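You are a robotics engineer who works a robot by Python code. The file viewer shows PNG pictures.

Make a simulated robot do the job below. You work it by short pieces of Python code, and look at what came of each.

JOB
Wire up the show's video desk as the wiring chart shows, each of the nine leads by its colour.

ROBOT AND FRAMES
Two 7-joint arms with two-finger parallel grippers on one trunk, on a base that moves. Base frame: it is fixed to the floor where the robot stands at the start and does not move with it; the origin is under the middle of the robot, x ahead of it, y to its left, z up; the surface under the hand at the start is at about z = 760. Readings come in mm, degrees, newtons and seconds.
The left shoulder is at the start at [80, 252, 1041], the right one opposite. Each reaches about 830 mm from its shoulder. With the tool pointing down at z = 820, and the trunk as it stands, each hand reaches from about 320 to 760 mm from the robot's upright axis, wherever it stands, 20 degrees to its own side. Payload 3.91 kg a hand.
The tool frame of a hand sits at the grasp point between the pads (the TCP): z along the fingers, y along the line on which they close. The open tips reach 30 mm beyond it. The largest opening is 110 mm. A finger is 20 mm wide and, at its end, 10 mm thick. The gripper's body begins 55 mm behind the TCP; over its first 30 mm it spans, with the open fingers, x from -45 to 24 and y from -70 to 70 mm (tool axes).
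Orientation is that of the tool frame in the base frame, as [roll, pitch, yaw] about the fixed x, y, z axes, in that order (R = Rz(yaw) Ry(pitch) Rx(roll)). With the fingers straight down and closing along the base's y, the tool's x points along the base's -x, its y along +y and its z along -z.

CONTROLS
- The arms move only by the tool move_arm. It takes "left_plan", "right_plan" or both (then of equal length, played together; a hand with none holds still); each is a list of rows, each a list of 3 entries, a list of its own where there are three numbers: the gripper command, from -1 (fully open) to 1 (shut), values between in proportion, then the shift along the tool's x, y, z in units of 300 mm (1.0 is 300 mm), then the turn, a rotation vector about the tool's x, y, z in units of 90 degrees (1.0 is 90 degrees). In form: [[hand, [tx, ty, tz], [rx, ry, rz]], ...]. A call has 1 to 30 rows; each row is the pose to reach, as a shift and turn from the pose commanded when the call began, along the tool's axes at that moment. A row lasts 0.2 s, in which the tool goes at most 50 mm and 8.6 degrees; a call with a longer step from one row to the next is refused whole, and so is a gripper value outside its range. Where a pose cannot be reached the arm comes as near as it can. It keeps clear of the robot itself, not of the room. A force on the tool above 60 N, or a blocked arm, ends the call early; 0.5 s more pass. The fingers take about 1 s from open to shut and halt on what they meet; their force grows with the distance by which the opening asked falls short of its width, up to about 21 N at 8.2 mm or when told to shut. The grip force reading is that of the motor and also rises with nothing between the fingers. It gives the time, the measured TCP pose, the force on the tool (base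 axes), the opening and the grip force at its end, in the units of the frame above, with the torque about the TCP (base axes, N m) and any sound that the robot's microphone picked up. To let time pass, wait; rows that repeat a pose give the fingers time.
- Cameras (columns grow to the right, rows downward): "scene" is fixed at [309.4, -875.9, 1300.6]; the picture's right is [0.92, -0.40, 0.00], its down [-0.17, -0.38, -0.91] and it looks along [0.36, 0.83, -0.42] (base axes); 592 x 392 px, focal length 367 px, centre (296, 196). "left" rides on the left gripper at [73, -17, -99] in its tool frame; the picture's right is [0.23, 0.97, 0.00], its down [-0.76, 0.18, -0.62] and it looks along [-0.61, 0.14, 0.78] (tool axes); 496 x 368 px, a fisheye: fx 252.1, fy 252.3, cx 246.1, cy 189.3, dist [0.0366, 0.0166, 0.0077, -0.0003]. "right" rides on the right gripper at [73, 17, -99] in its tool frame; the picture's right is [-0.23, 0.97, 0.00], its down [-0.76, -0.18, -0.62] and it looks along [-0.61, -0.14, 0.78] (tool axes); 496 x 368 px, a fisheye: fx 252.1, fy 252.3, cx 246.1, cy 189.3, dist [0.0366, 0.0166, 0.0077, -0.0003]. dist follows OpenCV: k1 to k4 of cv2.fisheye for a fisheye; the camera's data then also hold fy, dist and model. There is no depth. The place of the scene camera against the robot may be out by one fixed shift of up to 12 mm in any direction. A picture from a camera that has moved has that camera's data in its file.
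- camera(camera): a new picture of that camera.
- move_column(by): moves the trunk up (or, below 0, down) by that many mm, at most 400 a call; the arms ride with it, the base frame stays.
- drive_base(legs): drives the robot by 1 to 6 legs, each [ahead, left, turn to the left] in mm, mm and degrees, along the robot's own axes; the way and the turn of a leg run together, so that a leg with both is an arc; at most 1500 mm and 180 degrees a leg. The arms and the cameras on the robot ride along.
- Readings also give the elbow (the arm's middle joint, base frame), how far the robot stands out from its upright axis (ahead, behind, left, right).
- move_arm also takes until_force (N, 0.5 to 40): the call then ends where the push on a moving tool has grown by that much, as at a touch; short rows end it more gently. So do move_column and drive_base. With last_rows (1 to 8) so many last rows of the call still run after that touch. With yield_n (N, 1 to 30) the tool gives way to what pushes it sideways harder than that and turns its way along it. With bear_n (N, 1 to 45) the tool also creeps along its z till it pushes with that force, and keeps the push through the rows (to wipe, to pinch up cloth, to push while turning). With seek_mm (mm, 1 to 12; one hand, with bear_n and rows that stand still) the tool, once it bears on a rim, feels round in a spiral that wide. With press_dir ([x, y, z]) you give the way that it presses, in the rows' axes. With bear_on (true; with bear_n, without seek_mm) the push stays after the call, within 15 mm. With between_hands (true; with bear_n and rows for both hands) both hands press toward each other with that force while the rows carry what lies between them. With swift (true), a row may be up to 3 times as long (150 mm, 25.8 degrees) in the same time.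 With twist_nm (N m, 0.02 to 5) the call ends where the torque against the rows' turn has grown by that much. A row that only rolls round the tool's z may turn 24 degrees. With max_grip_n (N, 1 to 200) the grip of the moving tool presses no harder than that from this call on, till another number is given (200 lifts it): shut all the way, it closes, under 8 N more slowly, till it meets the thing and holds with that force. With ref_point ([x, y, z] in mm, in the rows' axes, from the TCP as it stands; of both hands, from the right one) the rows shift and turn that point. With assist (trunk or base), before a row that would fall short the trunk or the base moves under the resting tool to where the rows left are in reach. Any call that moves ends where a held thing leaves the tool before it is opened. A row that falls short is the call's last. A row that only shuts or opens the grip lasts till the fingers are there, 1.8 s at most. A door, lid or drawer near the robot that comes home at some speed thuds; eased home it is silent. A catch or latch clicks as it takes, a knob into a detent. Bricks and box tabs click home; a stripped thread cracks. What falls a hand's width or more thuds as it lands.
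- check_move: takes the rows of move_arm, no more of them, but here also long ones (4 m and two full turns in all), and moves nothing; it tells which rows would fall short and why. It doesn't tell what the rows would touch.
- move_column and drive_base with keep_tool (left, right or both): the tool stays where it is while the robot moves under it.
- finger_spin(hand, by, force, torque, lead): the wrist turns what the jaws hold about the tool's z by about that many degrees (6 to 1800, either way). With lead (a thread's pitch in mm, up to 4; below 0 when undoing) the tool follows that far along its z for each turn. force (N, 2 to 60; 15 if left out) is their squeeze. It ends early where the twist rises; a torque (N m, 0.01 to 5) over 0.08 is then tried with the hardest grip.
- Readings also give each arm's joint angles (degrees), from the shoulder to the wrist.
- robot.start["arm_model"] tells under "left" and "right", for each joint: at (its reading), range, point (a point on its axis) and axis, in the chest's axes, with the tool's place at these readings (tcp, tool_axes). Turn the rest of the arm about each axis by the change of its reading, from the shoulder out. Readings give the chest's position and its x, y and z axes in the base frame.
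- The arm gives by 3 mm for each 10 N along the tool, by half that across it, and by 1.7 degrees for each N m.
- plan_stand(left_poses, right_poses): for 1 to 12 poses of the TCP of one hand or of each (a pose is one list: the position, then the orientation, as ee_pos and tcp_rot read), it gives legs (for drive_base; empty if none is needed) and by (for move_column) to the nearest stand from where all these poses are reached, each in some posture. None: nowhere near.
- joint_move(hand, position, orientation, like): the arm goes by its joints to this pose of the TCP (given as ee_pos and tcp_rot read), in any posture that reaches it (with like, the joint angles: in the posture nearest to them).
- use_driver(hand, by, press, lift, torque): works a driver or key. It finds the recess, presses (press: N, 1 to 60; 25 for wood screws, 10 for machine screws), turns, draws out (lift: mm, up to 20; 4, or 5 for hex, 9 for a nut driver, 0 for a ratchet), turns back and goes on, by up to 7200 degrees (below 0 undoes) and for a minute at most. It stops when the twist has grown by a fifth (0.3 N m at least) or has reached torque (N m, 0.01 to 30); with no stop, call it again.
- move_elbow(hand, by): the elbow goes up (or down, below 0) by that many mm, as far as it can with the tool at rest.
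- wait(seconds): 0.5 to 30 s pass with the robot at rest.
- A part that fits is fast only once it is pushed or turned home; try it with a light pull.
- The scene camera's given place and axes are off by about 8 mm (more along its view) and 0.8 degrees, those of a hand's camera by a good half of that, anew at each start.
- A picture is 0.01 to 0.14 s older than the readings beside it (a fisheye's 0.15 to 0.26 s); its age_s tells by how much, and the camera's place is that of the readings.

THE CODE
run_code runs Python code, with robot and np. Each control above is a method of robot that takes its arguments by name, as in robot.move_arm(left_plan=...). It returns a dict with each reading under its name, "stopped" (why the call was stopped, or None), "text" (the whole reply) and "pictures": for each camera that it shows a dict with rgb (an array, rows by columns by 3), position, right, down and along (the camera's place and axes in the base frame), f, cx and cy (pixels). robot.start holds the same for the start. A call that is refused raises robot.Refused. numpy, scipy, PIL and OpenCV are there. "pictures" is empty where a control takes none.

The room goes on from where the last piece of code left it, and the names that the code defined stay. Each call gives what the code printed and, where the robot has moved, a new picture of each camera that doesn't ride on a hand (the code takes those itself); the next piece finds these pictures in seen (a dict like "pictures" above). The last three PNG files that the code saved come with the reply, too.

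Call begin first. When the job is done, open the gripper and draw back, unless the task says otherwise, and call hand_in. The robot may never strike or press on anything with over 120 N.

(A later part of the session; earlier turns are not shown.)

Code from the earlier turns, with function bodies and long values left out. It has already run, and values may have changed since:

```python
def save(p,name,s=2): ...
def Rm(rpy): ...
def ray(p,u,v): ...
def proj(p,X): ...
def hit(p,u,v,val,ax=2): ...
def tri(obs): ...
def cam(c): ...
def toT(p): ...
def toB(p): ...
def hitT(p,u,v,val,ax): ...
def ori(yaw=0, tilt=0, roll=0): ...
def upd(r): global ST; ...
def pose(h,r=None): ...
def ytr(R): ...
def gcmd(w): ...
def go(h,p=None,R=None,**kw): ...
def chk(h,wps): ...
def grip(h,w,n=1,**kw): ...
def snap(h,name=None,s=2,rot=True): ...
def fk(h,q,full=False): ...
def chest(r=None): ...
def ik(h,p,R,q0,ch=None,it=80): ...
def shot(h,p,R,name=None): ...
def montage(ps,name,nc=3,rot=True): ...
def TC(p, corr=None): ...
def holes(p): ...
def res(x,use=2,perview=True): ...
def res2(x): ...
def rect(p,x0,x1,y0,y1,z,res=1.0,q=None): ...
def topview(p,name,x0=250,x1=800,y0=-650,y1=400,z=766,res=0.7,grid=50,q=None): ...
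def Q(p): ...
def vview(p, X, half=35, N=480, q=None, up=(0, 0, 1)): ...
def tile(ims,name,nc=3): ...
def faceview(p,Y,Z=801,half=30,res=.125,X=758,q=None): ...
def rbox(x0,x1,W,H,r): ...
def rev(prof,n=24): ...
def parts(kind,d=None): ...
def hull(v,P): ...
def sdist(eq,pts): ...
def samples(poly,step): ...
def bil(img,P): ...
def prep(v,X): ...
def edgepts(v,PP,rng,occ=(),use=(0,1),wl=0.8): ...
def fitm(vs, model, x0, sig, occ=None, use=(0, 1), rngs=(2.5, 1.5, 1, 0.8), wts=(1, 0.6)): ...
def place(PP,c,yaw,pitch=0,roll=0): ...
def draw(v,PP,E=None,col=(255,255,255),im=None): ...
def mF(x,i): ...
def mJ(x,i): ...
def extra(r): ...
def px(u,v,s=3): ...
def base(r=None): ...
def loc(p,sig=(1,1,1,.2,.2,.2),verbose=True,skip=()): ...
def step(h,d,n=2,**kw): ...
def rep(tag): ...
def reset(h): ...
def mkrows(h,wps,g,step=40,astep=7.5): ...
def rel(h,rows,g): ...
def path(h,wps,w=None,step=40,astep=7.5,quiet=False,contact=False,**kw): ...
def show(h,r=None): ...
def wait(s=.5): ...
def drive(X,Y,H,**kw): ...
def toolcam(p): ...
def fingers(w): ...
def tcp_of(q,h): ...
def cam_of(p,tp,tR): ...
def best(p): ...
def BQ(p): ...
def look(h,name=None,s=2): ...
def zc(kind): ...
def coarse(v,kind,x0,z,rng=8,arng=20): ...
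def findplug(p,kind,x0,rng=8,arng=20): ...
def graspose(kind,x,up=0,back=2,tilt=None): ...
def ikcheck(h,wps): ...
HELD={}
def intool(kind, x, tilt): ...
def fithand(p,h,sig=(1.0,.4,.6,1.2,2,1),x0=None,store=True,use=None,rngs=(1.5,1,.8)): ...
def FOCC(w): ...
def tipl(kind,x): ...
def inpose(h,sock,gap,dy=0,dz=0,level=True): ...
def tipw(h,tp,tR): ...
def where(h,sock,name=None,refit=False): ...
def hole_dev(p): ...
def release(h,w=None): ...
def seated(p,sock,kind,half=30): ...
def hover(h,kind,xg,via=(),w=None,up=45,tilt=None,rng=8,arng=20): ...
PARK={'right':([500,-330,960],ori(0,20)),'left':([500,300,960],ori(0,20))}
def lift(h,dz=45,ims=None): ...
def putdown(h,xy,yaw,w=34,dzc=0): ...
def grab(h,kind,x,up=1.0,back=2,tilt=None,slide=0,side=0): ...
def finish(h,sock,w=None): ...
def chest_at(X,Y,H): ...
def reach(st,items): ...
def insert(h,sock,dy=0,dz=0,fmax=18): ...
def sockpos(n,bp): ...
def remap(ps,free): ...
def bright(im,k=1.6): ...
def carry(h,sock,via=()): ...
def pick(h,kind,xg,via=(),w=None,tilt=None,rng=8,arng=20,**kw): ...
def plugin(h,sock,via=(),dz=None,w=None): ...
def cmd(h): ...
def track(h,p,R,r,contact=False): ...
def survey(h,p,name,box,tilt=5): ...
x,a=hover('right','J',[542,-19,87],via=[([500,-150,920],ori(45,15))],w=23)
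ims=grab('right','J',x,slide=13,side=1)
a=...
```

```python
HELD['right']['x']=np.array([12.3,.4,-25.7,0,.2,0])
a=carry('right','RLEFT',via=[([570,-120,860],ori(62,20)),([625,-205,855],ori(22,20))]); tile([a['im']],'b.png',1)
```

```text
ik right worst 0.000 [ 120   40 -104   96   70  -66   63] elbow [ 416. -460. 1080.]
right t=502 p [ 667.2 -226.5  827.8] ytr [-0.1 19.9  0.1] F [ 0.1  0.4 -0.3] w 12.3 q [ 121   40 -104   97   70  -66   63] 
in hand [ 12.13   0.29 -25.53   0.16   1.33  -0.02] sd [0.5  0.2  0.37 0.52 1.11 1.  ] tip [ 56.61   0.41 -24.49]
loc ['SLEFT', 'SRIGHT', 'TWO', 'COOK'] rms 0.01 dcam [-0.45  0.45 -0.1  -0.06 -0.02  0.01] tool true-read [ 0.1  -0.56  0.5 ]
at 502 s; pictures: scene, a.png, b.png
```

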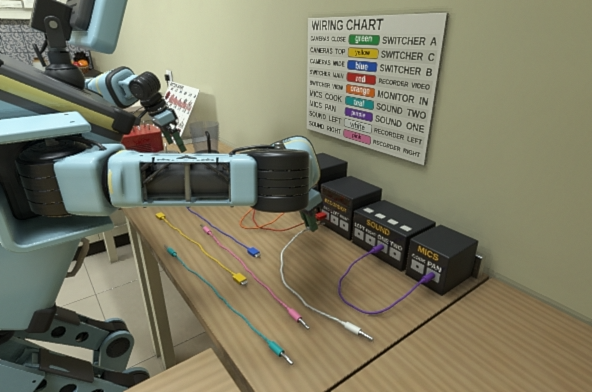

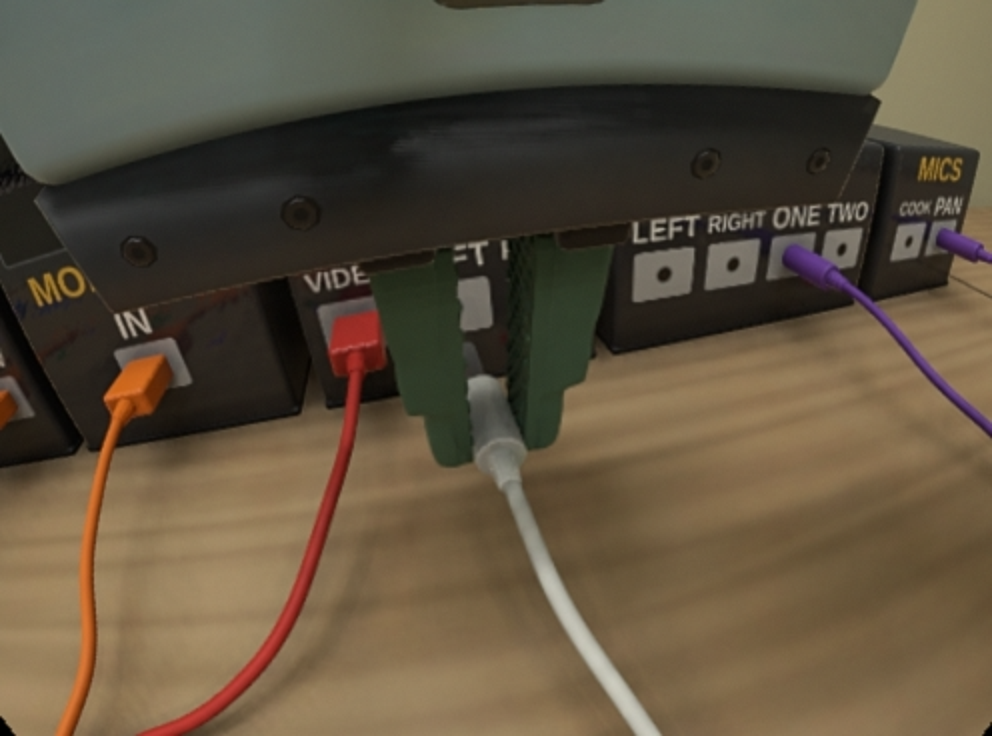

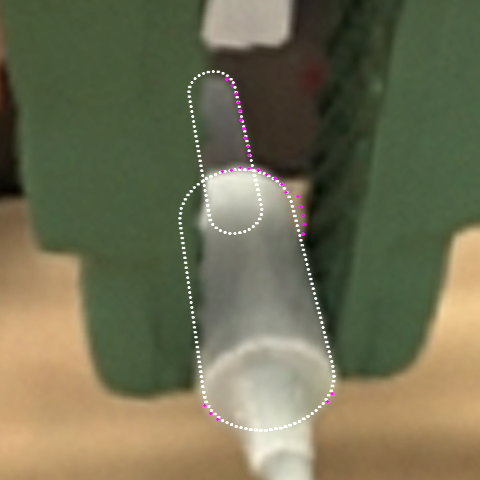

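```python
def push(h,sock,dz=0.2,w=None):
    ok,a=insert(h,sock,dz=dz); ims=[bright(a['im'])]
    if ok: ims.append(bright(finish(h,sock,w)))
    tile(ims,'b.png',2); return ok
HELD['right']['x']=np.array([12.2,.35,-25.65,.1,.6,0])
push('right','RLEFT')
```

```text
tip-socket seen [-4.05 -0.38 -0.81] read [-3.75  0.29 -0.52] cmd [-3.85  0.07  0.17] F [0.1 0.  0.1] w 12.3
tip-socket seen [ 2.41 -0.18  0.27] read [2.99 0.56 0.19] cmd [2.   0.33 0.34] F [-0.2 -0.1 -0.3] w 12.3
tip-socket seen [ 3.54  0.09 -0.72] read [ 3.49  0.9  -1.15] cmd [4.   0.33 0.34] F [ 0.1  0.1 -0.2] w 12.3
tip-socket seen [ 7.55 -0.31 -0.45] read [ 7.88  0.13 -0.26] cmd [8.   0.33 0.34] F [-0.8  1.5 -0.7] w 12.3
tip-socket seen [11.74 -0.15  0.04] read [12.28  0.35 -0.72] cmd [12.    0.33  0.34] F [-1.6  1.  -0.1] w 12.3
tip-socket seen [14.7  -0.24 -0.11] read [15.03  0.02  0.13] cmd [16.    0.33  0.34] F [-3.9 -0.2 -0.3] w 12.3
tip-socket seen [18.52 -0.1  -0.09] read [18.5   0.93  0.01] cmd [20.    0.33  0.34] F [-4.2 -0.3 -0.3] w 12.3
tip-socket seen [20.4  -0.17 -0.46] read [20.29 -0.24 -0.69] cmd [24.    0.33  0.34] F [-9.7 -1.  -0.1] w 12.3
tip-socket seen [21.67 -0.47 -1.04] read [22.11  0.24 -0.12] cmd [26.    0.33  0.34] F [-11.8  -0.2  -0.2] w 12.3
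tip-socket seen [26.01 -0.62 -1.17] read [26.71 -0.01 -1.18] cmd [28.    0.33  0.34] F [-8.8 -0.1 -0.6] w 12.3
tip-socket seen [27.41 -0.19 -0.9 ] read [27.55  0.48 -1.05] cmd [30.    0.33  0.34] F [-8.5  0.3  0.3] w 12.3
tip-socket seen [28.26 -0.25 -0.92] read [28.33  0.75 -0.27] cmd [32.    0.33  0.34] F [-8.4  0.2 -1.1] w 12.3
   >> heard: snap
tip-socket seen [30.07 -0.06 -0.82] read [30.9   0.81 -1.36] cmd [34.    0.33  0.34] F [-9.6  0.  -1.6] w 12.3
tip-socket seen [31.74 -0.48 -1.33] read [32.15  0.88 -0.62] cmd [36.    0.33  0.34] F [-12.2  -0.2  -1. ] w 12.3
tip-socket seen [31.27 -0.14 -1.06] read [31.28  1.05 -0.92] cmd [38.    0.33  0.34] F [-15.9  -0.4   0. ] w 12.3
tip-socket seen [31.14  0.   -1.27] read [31.13  0.27 -1.04] cmd [40.    0.33  0.34] F [-20.1  -0.4   0.3] w 12.3
in hand [ 11.6    0.23 -25.54  -0.13   2.73   0.01] sd [0.63 0.19 0.47 0.73 1.58 1.  ] tip [ 56.05   0.13 -23.42]
tip-socket seen [30.56 -0.3   0.48] read [30.59 -0.04  0.69] cmd [39.37  0.03  2.11] F [-20.9  -0.8  -0.2] w 12.3
seated
right t=526 p [ 734.2 -225.5  827.4] ytr [-0.  18.7 -0.2] F [-6.7 -0.3 -1.8] w 12.3 q [ 119   31 -101   76   77  -65   50] 
right t=530 p [ 712.6 -226.8  877.1] ytr [ 0.1 19.4 -0.1] F [-0.3 -0.2  0.1] w 23.6 q [123  36 -99  86  77 -70  54] 
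loc ['SLEFT', 'SRIGHT', 'TWO', 'COOK'] rms 0.02 dcam [-0.37 -0.77  0.26  0.12  0.04  0.04] tool true-read [-0.37 -0.13 -1.02]
RLEFT gap -0.8 [0.23 0.12 0.1  0.07 0.09] sd 0.41
at 530 s; pictures: scene, a.png, b.png
```

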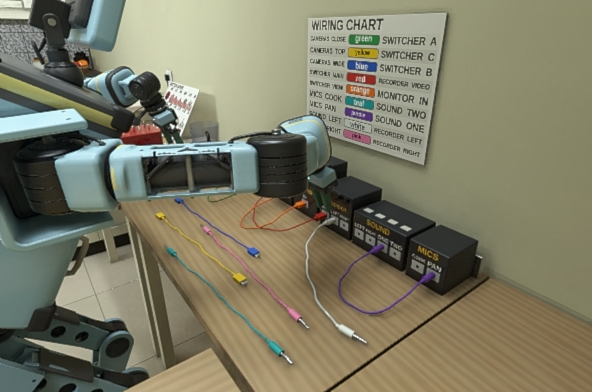

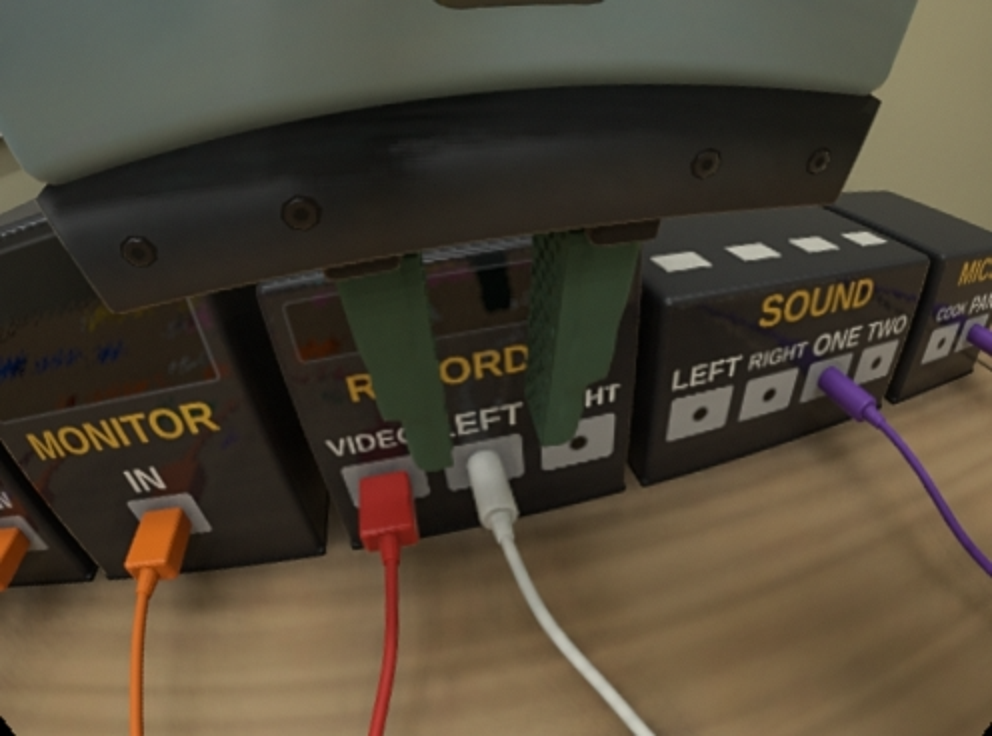

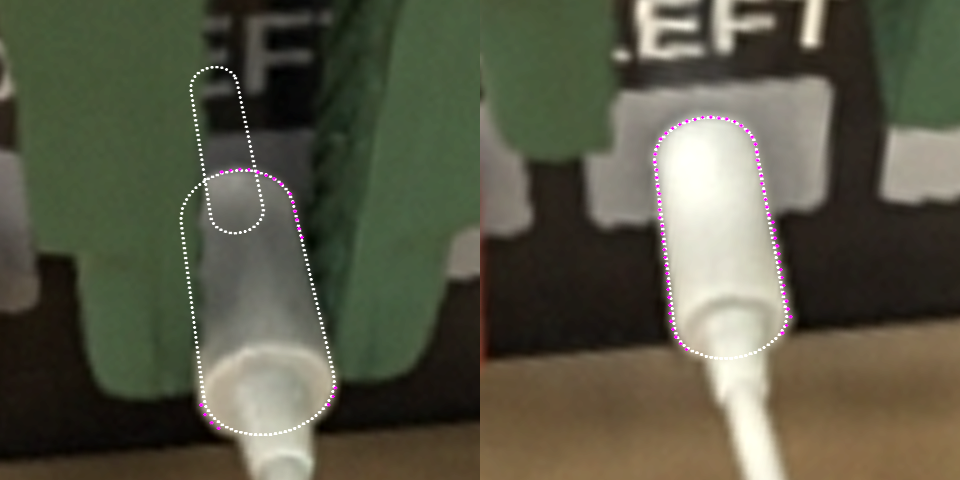

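```python
go('right',[650,-260,920],ori(0,20))
b=survey('right',[440,-450,930],'b.png',(380,780,-620,-200),tilt=5)
```

```text
right t=531 p [ 649.2 -259.8  918.9] ytr [ 0.1 20.1  0.1] F [-0.9  0.3 -0.1] w 23.6 q [128  48 -98 104  77 -75  58] 
right t=533 p [ 437.7 -450.7  930.8] ytr [0.4 5.2 0.1] F [-0.3  0.3  0.2] w 109.6 q [129  93 -92 128  91 -91  35]
at 534 s; pictures: scene, b.png
```

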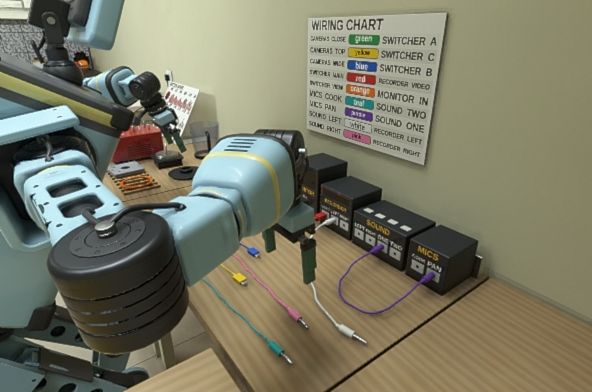

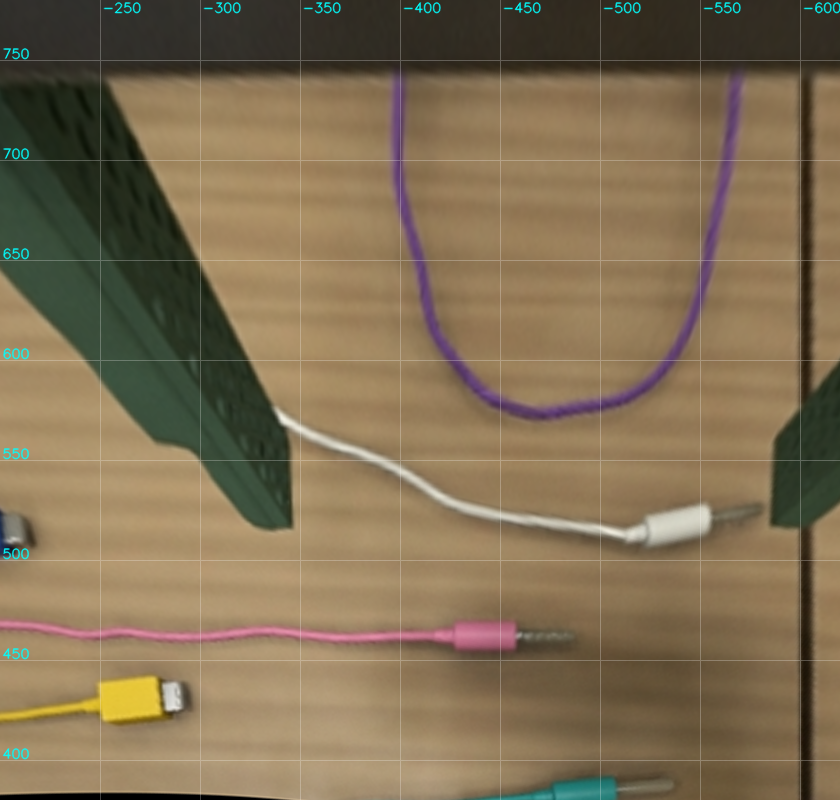

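```python
a=pick('right','J',[517,-538,-79],via=[([480,-490,910],ori(-45,15))])
```

```text
ik right worst 0.000 [ 119   80 -101  110   66  -85  113] elbow [ 230. -591. 1082.]
right t=537 p [ 516.2 -526.5  836.9] ytr [-79.3  20.1  -0.4] F [ 1.1 -0.2  0. ] w 28.5 q [113  79 -94 110  66 -87 112] 
plug at [ 516.51 -537.4   768.23  -77.98    0.19] sd [0.09 0.32 0.25 0.53 0.69]
right t=539 p [ 515.  -526.2  792.7] ytr [-78.2  19.9  -0.3] F [-0.2 -0.5 -1. ] w 28.5 q [108  78 -96 108  62 -81 114] 
plug at [ 516.68 -539.67  768.26  -77.58    0.22] sd [0.13 0.53 0.24 0.58 0.67]
right t=540 p [ 515.2 -526.2  793. ] ytr [-78.2  19.9  -0.3] F [-0.5  0.1 -0. ] w 12.9 q [108  78 -96 108  62 -81 114] 
predicted in hand [ 13.3   -0.67 -24.75]
in hand [ 13.08  -0.17 -24.77  -0.21  -0.16   0.  ] sd [0.75 0.27 0.48 1.05 1.84 1.  ] tip [ 57.58  -0.34 -24.89]
right t=542 p [ 514.  -526.6  839.4] ytr [-78.1  19.9  -0.2] F [ 0.6 -0.4 -0.1] w 12.8 q [111  80 -92 110  66 -87 111] 
in hand [ 12.52  -0.08 -25.11  -0.32  -1.08   0.02] sd [0.64 0.23 0.48 0.9  1.44 1.  ] tip [ 57.01  -0.33 -25.95]
in hand [ 12.35  -0.06 -25.19  -0.32  -1.15   0.04] sd [0.63 0.22 0.48 0.86 1.42 1.  ] tip [ 56.84  -0.31 -26.09]
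at 543 s; pictures: scene, a.png, b.png
```

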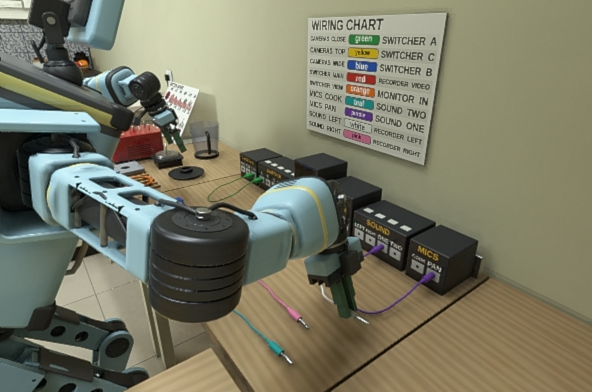

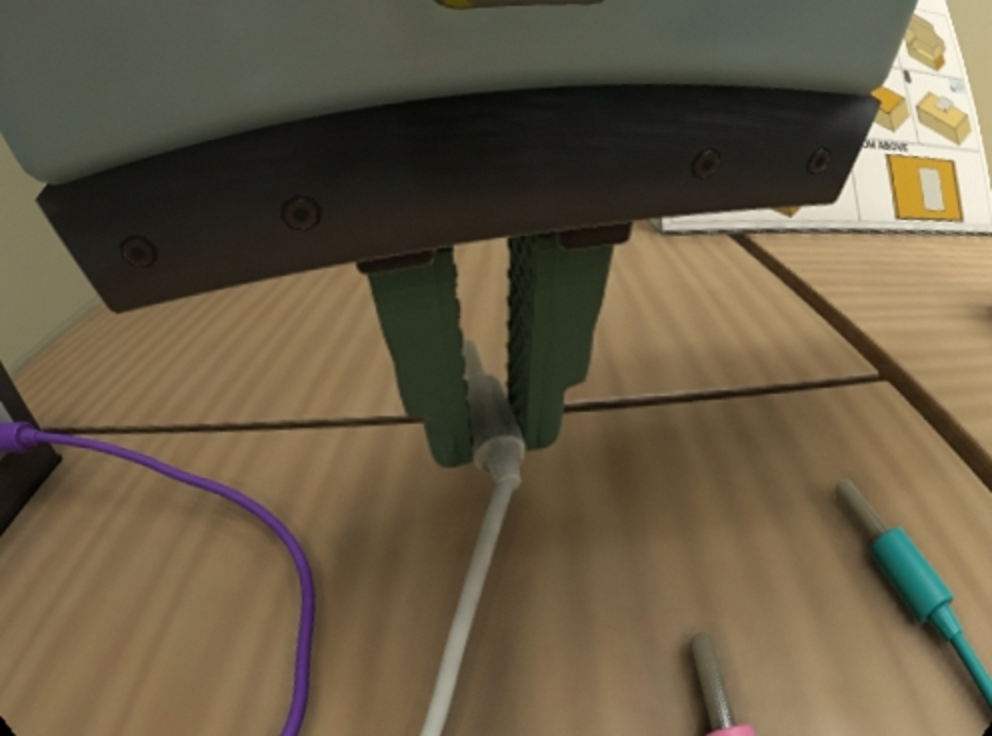

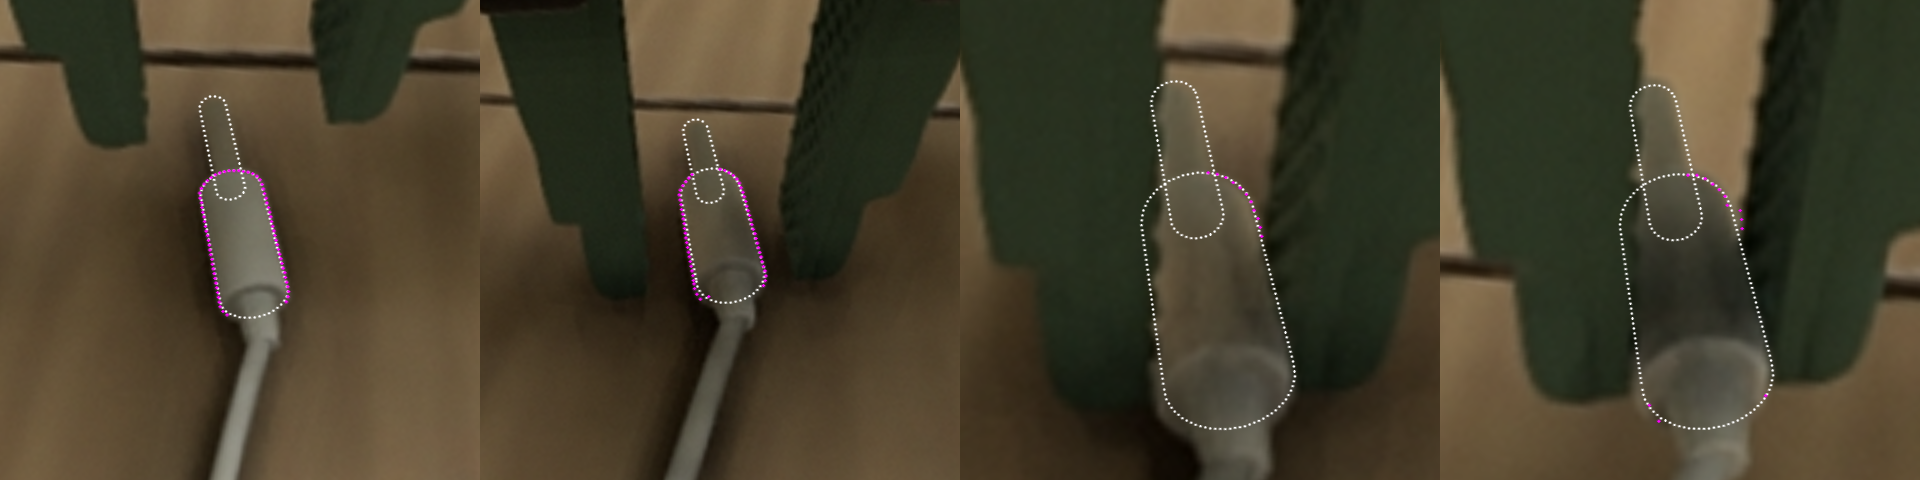

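```python
HELD['right']['x']=np.array([12.1,.3,-25.1,0,0,0])
a=carry('right','SLEFT',via=[([545,-440,860],ori(-55,20)),([610,-350,858],ori(-20,20))]); tile([a['im']],'b.png',1)
```

```text
ik right worst 0.000 [112  52 -93  96  69 -67  48] elbow [ 365. -515. 1055.]
right t=546 p [ 667.9 -323.7  827.4] ytr [ 0.1 20.   0. ] F [-0.7 -0.6 -0.7] w 12.8 q [113  52 -93  96  69 -68  48] 
in hand [ 12.46   0.09 -24.68  -0.39   0.42   0.02] sd [0.55 0.23 0.37 0.58 1.2  1.  ] tip [ 56.95  -0.21 -24.35]
loc ['RRIGHT', 'TWO', 'COOK'] rms 0.01 dcam [ 0.41 -0.11 -1.03 -0.02 -0.05 -0.03] tool true-read [-0.84  0.45  0.5 ]
at 547 s; pictures: scene, a.png, b.png
```

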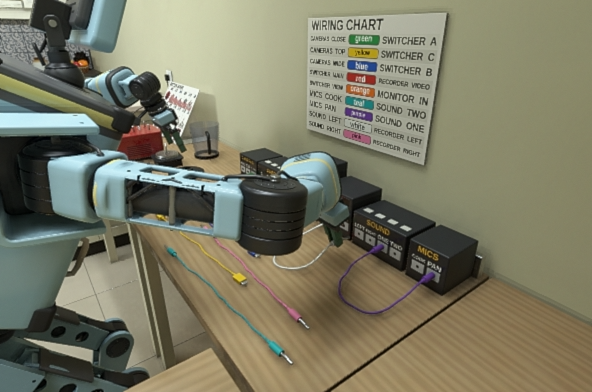

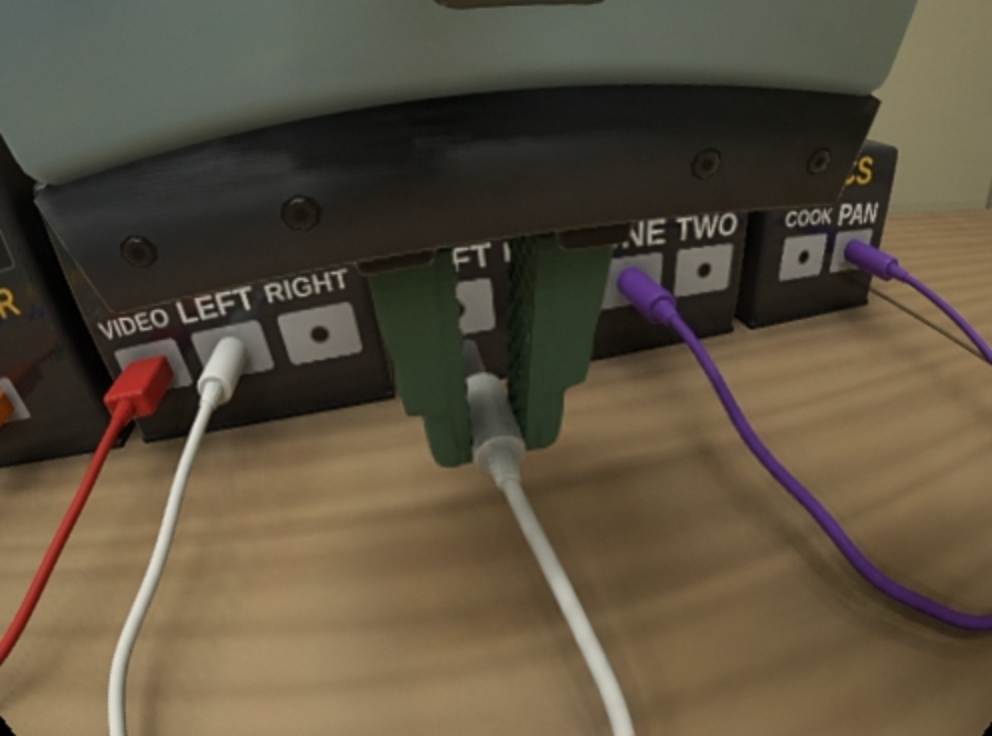

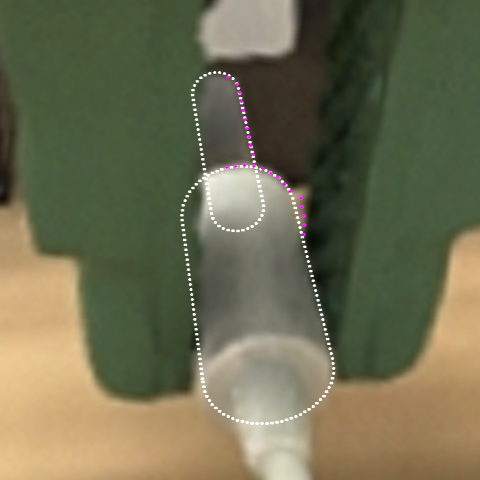

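```python
HELD['right']['x']=np.array([12.3,.25,-24.85,-.3,.3,0])
push('right','SLEFT')
```

```text
tip-socket seen [-4.31  0.18  0.09] read [-4.03 -0.01  0.53] cmd [-4.05 -0.    0.19] F [ 0.4  0.1 -0.6] w 12.8
tip-socket seen [ 1.9  -0.13  0.75] read [2.47 0.9  0.89] cmd [ 2.   -0.1   0.42] F [ 0.1 -0.1 -0.2] w 12.8
tip-socket seen [ 3.65 -0.23  0.25] read [ 4.04 -0.58 -0.52] cmd [ 4.   -0.1   0.42] F [-1.6 -0.  -1.1] w 12.8
tip-socket seen [ 7.63 -0.07 -0.56] read [ 7.87  0.16 -0.98] cmd [ 8.   -0.1   0.42] F [-1.7 -0.4 -3.1] w 12.8
tip-socket seen [10.86 -0.08 -0.56] read [11.47 -0.21 -0.68] cmd [12.   -0.1   0.42] F [-2.8 -1.  -4.7] w 12.8
tip-socket seen [13.4  -0.12 -0.58] read [13.51 -0.37 -1.09] cmd [16.   -0.1   0.42] F [-4.4 -1.1 -3.9] w 12.8
tip-socket seen [19.04 -0.12 -0.66] read [20.11  0.28 -0.43] cmd [20.   -0.1   0.42] F [-3.5 -0.  -3.5] w 12.8
tip-socket seen [20.43  0.12 -0.22] read [21.38  1.09 -1.06] cmd [24.   -0.1   0.42] F [-8.4 -0.6 -3.3] w 12.8
tip-socket seen [20.76  0.19 -0.08] read [21.66  1.34 -0.8 ] cmd [26.   -0.1   0.42] F [-11.5  -0.4  -3.1] w 12.8
tip-socket seen [23.35  0.17 -0.07] read [24.42  1.06 -0.87] cmd [28.   -0.1   0.42] F [-11.8  -0.4  -3.9] w 12.8
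tip-socket seen [24.8   0.14 -0.09] read [26.27  0.33 -1.35] cmd [30.   -0.1   0.42] F [-11.4   0.7  -3.8] w 12.8
tip-socket seen [26.26  0.16 -0.09] read [27.3   0.84 -1.24] cmd [32.   -0.1   0.42] F [-11.7   0.7  -3.8] w 12.8
tip-socket seen [28.83  0.15 -0.16] read [29.68  0.7  -1.51] cmd [34.   -0.1   0.42] F [-11.5   0.5  -4.3] w 12.8
   >> heard: snap
tip-socket seen [31.3   0.17 -0.17] read [32.18  0.52 -1.44] cmd [36.   -0.1   0.42] F [-11.3   0.5  -4. ] w 12.8
tip-socket seen [31.36  0.15 -0.2 ] read [32.27  0.51 -1.51] cmd [38.   -0.1   0.42] F [-15.9   0.   -2. ] w 12.8
tip-socket seen [31.4   0.13 -0.31] read [32.66  0.75 -2.09] cmd [40.   -0.1   0.42] F [-19.9   0.2  -3. ] w 12.8
in hand [ 11.56   0.26 -24.88  -0.6    2.35  -0.01] sd [0.6  0.19 0.47 0.77 1.33 1.  ] tip [ 56.02  -0.21 -23.06]
tip-socket seen [30.68 -0.1   1.24] read [31.97  0.52 -0.45] cmd [39.23 -0.32  1.98] F [-21.5   0.2  -2.9] w 12.8
seated
right t=569 p [ 734.3 -323.9  826.2] ytr [ 0.5 19.1 -0.1] F [-7.6 -1.  -4.7] w 12.8 q [112  42 -90  76  74 -67  37] 
right t=574 p [ 711.7 -325.9  877.4] ytr [ 0.3 19.7  0. ] F [ 0.   0.  -0.3] w 23.6 q [116  47 -88  86  74 -73  40] 
loc ['RRIGHT', 'TWO', 'COOK'] rms 0.10 dcam [-1.59  0.45 -0.66  0.    0.16 -0.02] tool true-read [-0.59 -1.22  0.63]
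SLEFT gap -1.5 [ 0.43  0.09  0.12  0.15 -0.38] sd 0.41
at 574 s; pictures: scene, a.png, b.png
```

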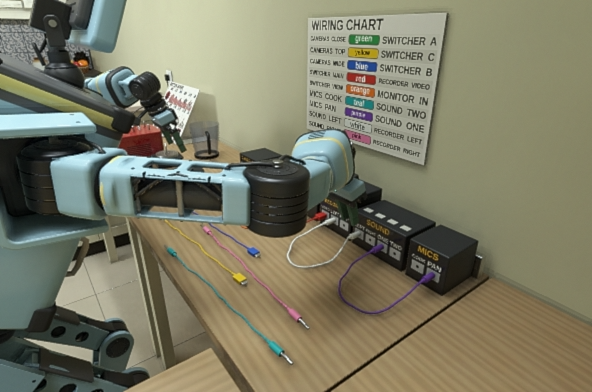

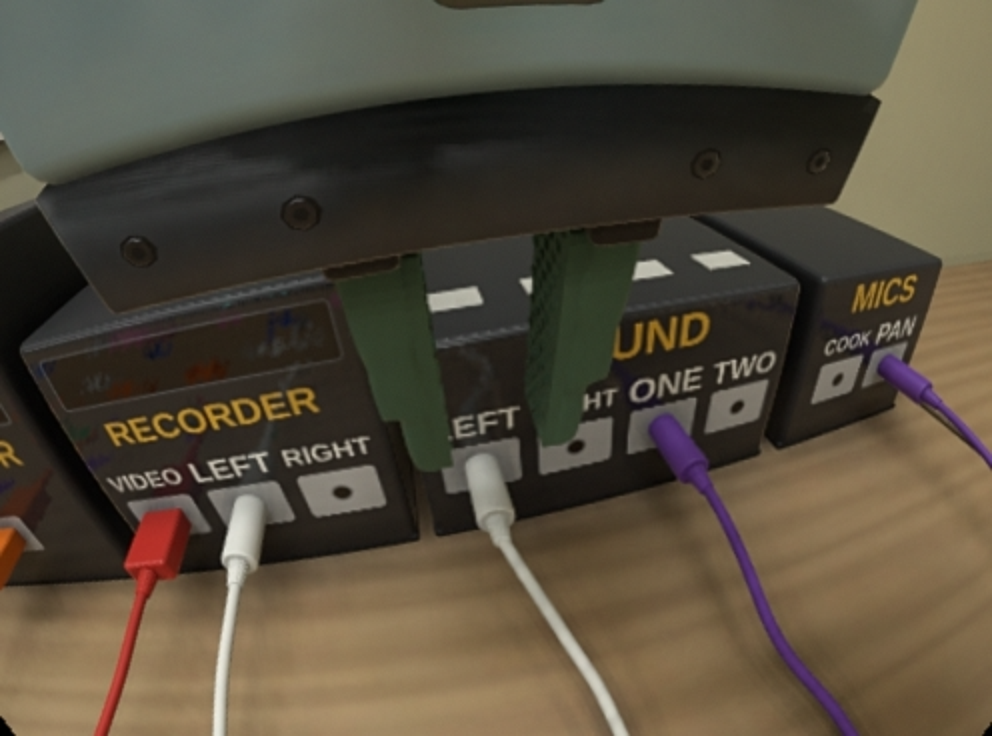

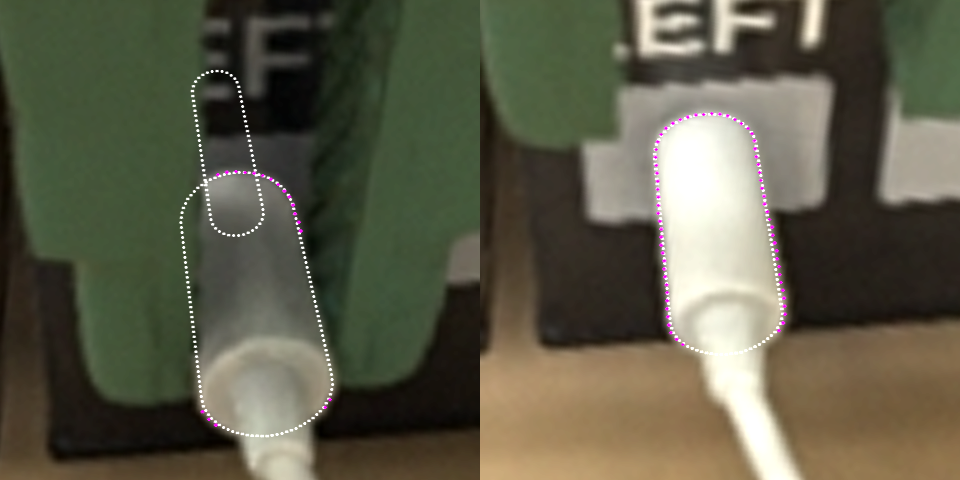

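```python
path('right',[([650,-330,920],ori(0,20)),PARK['right']])
grip('left',34)
a=pick('left','F',[472,242,92],via=[([490,260,910],ori(45,20))])
```

```text
right t=576 p [ 501.3 -331.5  960.2] ytr [-0.  20.2  0.1] F [ 0.8 -1.  -0.3] w 23.6 q [122  74 -81 134  80 -87  60] 
left t=577 p [501.8 301.3 960. ] ytr [ 0.2 19.7  0.2] F [-0.4  0.1 -0.2] w 34.3 q [127  75 -86 134  81 -86  59] 
ik left worst 0.001 [ 109   46  -91  125   75 -109  171] elbow [ 389.  453. 1035.]
left t=581 p [470.3 228.7 836.6] ytr [91.8 21.9  0.1] F [-0.8 -0.1 -0.9] w 34.3 q [ 117   46 -100  125   78 -103  172] 
plug at [471.62 239.28 766.98  95.68  -0.45] sd [0.07 0.23 0.23 0.35 0.49]
left t=584 p [473.3 226.5 791.4] ytr [95.8 22.1  0.1] F [ 0.2  0.7 -0.6] w 34.3 q [  99   45  -88  121   68 -109  172] 
plug at [470.64 239.92 767.02  95.17  -0.52] sd [0.1  0.32 0.22 0.41 0.44]
left t=585 p [473.3 226.5 791.6] ytr [95.8 22.1  0.1] F [-0.1  0.   0.5] w 19.1 q [  99   45  -88  121   68 -109  172] 
predicted in hand [ 14.18   0.94 -25.15]
in hand [ 14.28   0.42 -25.2   -0.49  -0.91  -0.25] sd [0.57 0.18 0.44 0.72 0.74 0.81] tip [ 38.33   0.22 -25.58]
left t=587 p [472.6 226.3 836.7] ytr [95.7 22.   0.1] F [ 0.7 -0.1 -0.5] w 19.1 q [ 101   45  -82  124   73 -114  172] 
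in hand [ 14.47   0.3  -25.29  -0.74  -1.07  -0.46] sd [0.58 0.19 0.45 0.76 0.73 0.8 ] tip [ 38.52  -0.01 -25.74]
in hand [ 14.57   0.29 -25.35  -0.94  -1.02  -0.57] sd [0.58 0.18 0.45 0.74 0.73 0.81] tip [ 38.62  -0.1  -25.78]
at 587 s; pictures: scene, a.png, b.png
```

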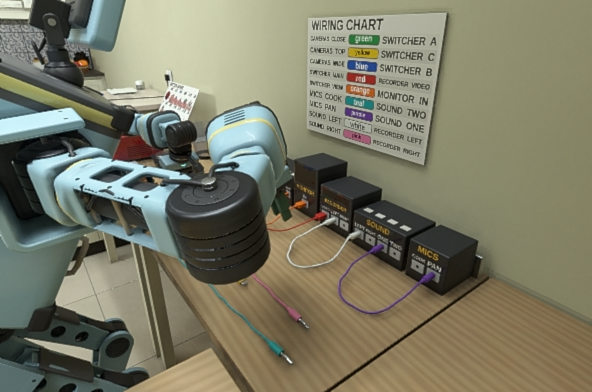

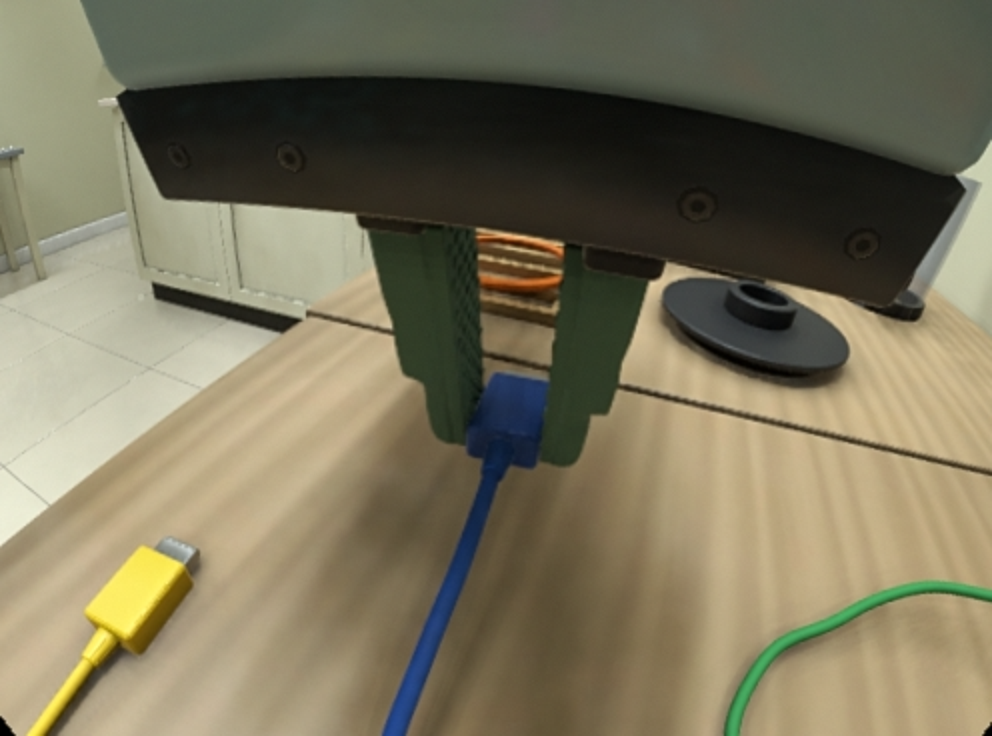

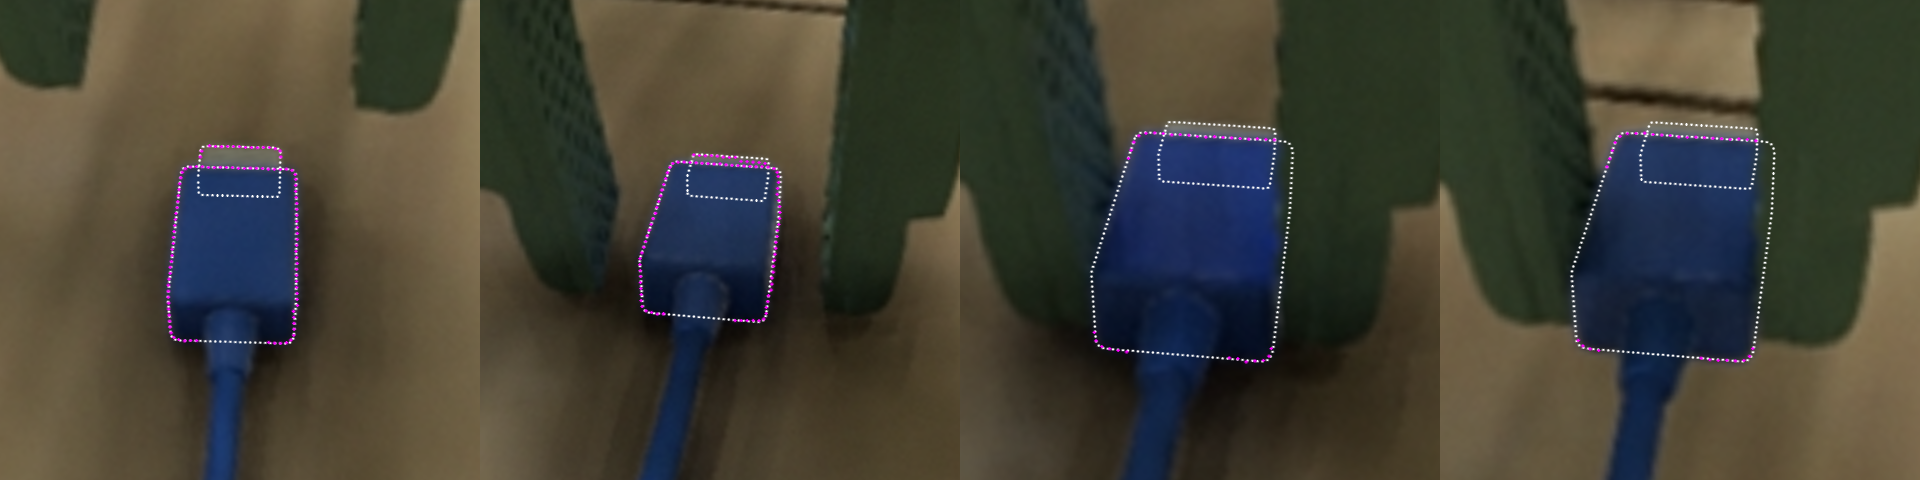

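```python
plugin('left','WIDE',via=[([490,300,860],ori(78,22)),([570,322,900],ori(45,22)),([650,312,890],ori(12,22))],dz=0.4)
```

```text
ik left worst 0.000 [106  51 -84  90  65 -68  44] elbow [ 369.  473. 1034.]
left t=592 p [699.5 305.8 826.8] ytr [ 0.8 23.3  0.5] F [ 0.8  0.3 -0.3] w 19.0 q [111  51 -90  91  67 -66  45] 
in hand [ 14.41   0.44 -25.23  -0.03  -0.3   -0.49] sd [0.45 0.18 0.35 0.72 0.66 0.79] tip [ 38.46   0.43 -25.35]
loc ['B'] rms 0.00 dcam [-0.22 -0.3  -0.33  0.04 -0.07  0.03] tool true-read [-0.39 -0.48 -0.15]
no sockets seen
tip-socket seen [-4.73 -0.43  1.57] read [-4.14 -0.59  1.44] cmd [-3.91 -0.07  0.57] F [ 0.1  0.3 -0.2] w 19.0
no sockets seen
tip-socket seen [ 1.19  0.31 -0.67] read [ 1.   -0.29 -0.36] cmd [ 2.   -0.08  0.34] F [-0.5 -0.2 -1.3] w 19.0
no sockets seen
tip-socket seen [2.55 0.93 0.17] read [1.94 0.13 0.56] cmd [ 4.   -0.08  0.34] F [-1.9 -0.4 -0.9] w 19.0
no sockets seen
tip-socket seen [2.76 0.9  0.3 ] read [3.27 0.56 0.63] cmd [ 6.   -0.08  0.34] F [-5.5 -0.2  0.5] w 19.0
no sockets seen
tip-socket seen [4.65 0.64 0.23] read [ 4.86  0.8  -0.01] cmd [ 8.   -0.08  0.34] F [-7.1  0.1 -0.4] w 19.0
no sockets seen
tip-socket seen [5.06 1.06 0.05] read [5.07 0.89 0.93] cmd [10.   -0.08  0.34] F [-10.1   0.3   0.3] w 19.0
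no sockets seen
tip-socket seen [ 8.3  -0.61  0.54] read [ 8.15 -0.36  0.93] cmd [12.   -0.08  0.34] F [-9.2  0.1 -0.1] w 19.0
   >> heard: snap
no sockets seen
tip-socket seen [9.23 0.63 0.98] read [9.9  0.01 0.95] cmd [14.   -0.08  0.34] F [-10.5  -0.6   0.3] w 19.0
no sockets seen
tip-socket seen [9.79 0.86 0.28] read [10.48  1.04  0.87] cmd [16.   -0.08  0.34] F [-13.2   1.3   1. ] w 19.0
no sockets seen
tip-socket seen [10.08  1.03  0.87] read [10.65  1.    1.11] cmd [18.   -0.08  0.34] F [-16.9   0.8   1.8] w 19.0
no sockets seen
in hand [ 14.1    0.47 -25.26  -0.33   0.66  -0.68] sd [0.56 0.18 0.44 0.71 0.76 0.81] tip [ 38.15   0.33 -24.98]
tip-socket seen [9.75 0.93 1.22] read [10.33  0.9   1.48] cmd [17.68 -0.19  0.71] F [-17.    1.    1.6] w 19.0
seated
left t=606 p [730.3 305.6 827.6] ytr [ 0.1 21.8  0.7] F [-10.1   2.2  -0. ] w 19.0 q [111  46 -88  80  70 -66  38] 
left t=611 p [707.9 306.  876.8] ytr [ 0.1 22.3  0.5] F [-0.  -0.1  0.2] w 27.8 q [114  50 -86  89  71 -72  41] 
loc ['B', 'TOP'] rms 0.01 dcam [-1.35 -0.68  0.64  0.05  0.02 -0.09] tool true-read [ 0.46 -1.32 -0.88]
WIDE gap -0.3 [-0.34 -0.03  0.24 -0.86 -0.28] sd 0.4
at 611 s; pictures: scene, a.png, b.png
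```

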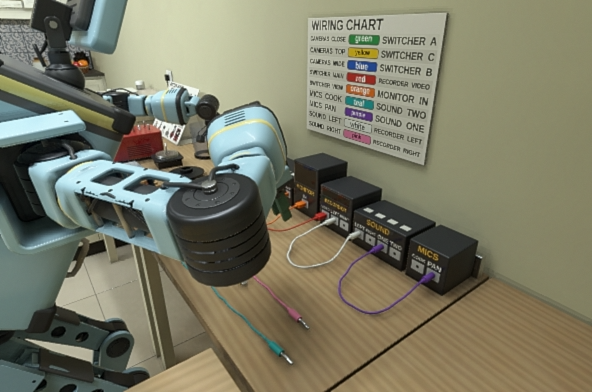

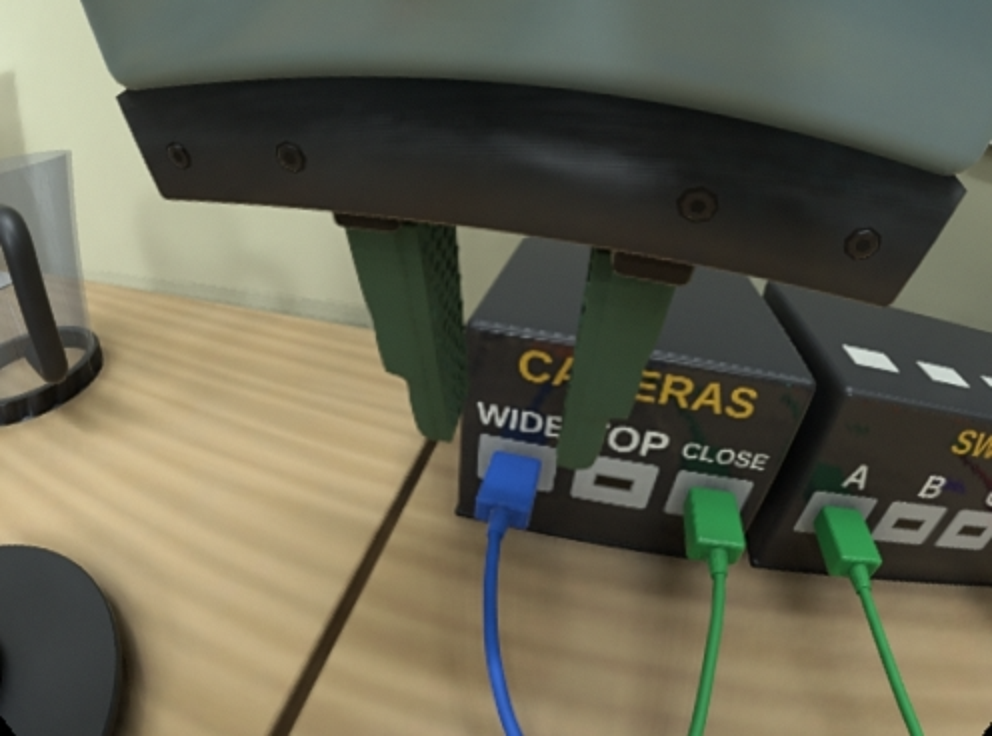

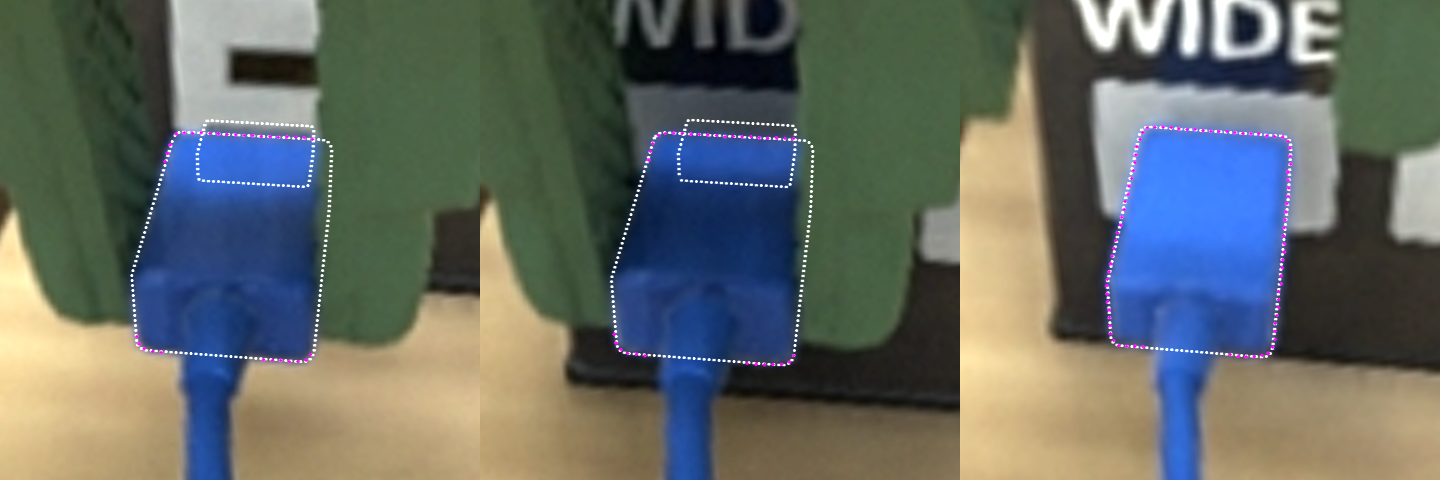

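```python
go('left',[640,280,920],ori(0,20))
a=survey('left',[440,90,940],'a.png',(350,780,-200,360),tilt=4)
```

```text
left t=612 p [638.3 281.1 919.7] ytr [-0.3 19.9  0.1] F [ 1.7 -0.3  0.1] w 27.8 q [118  56 -84 106  74 -81  50] 
left t=614 p [439.5  89.9 939. ] ytr [ 0.   4.  -0.1] F [ 0.2  0.2 -0.3] w 109.8 q [122  34 -82 131  93 -96  97]
at 615 s; pictures: scene, a.png
```

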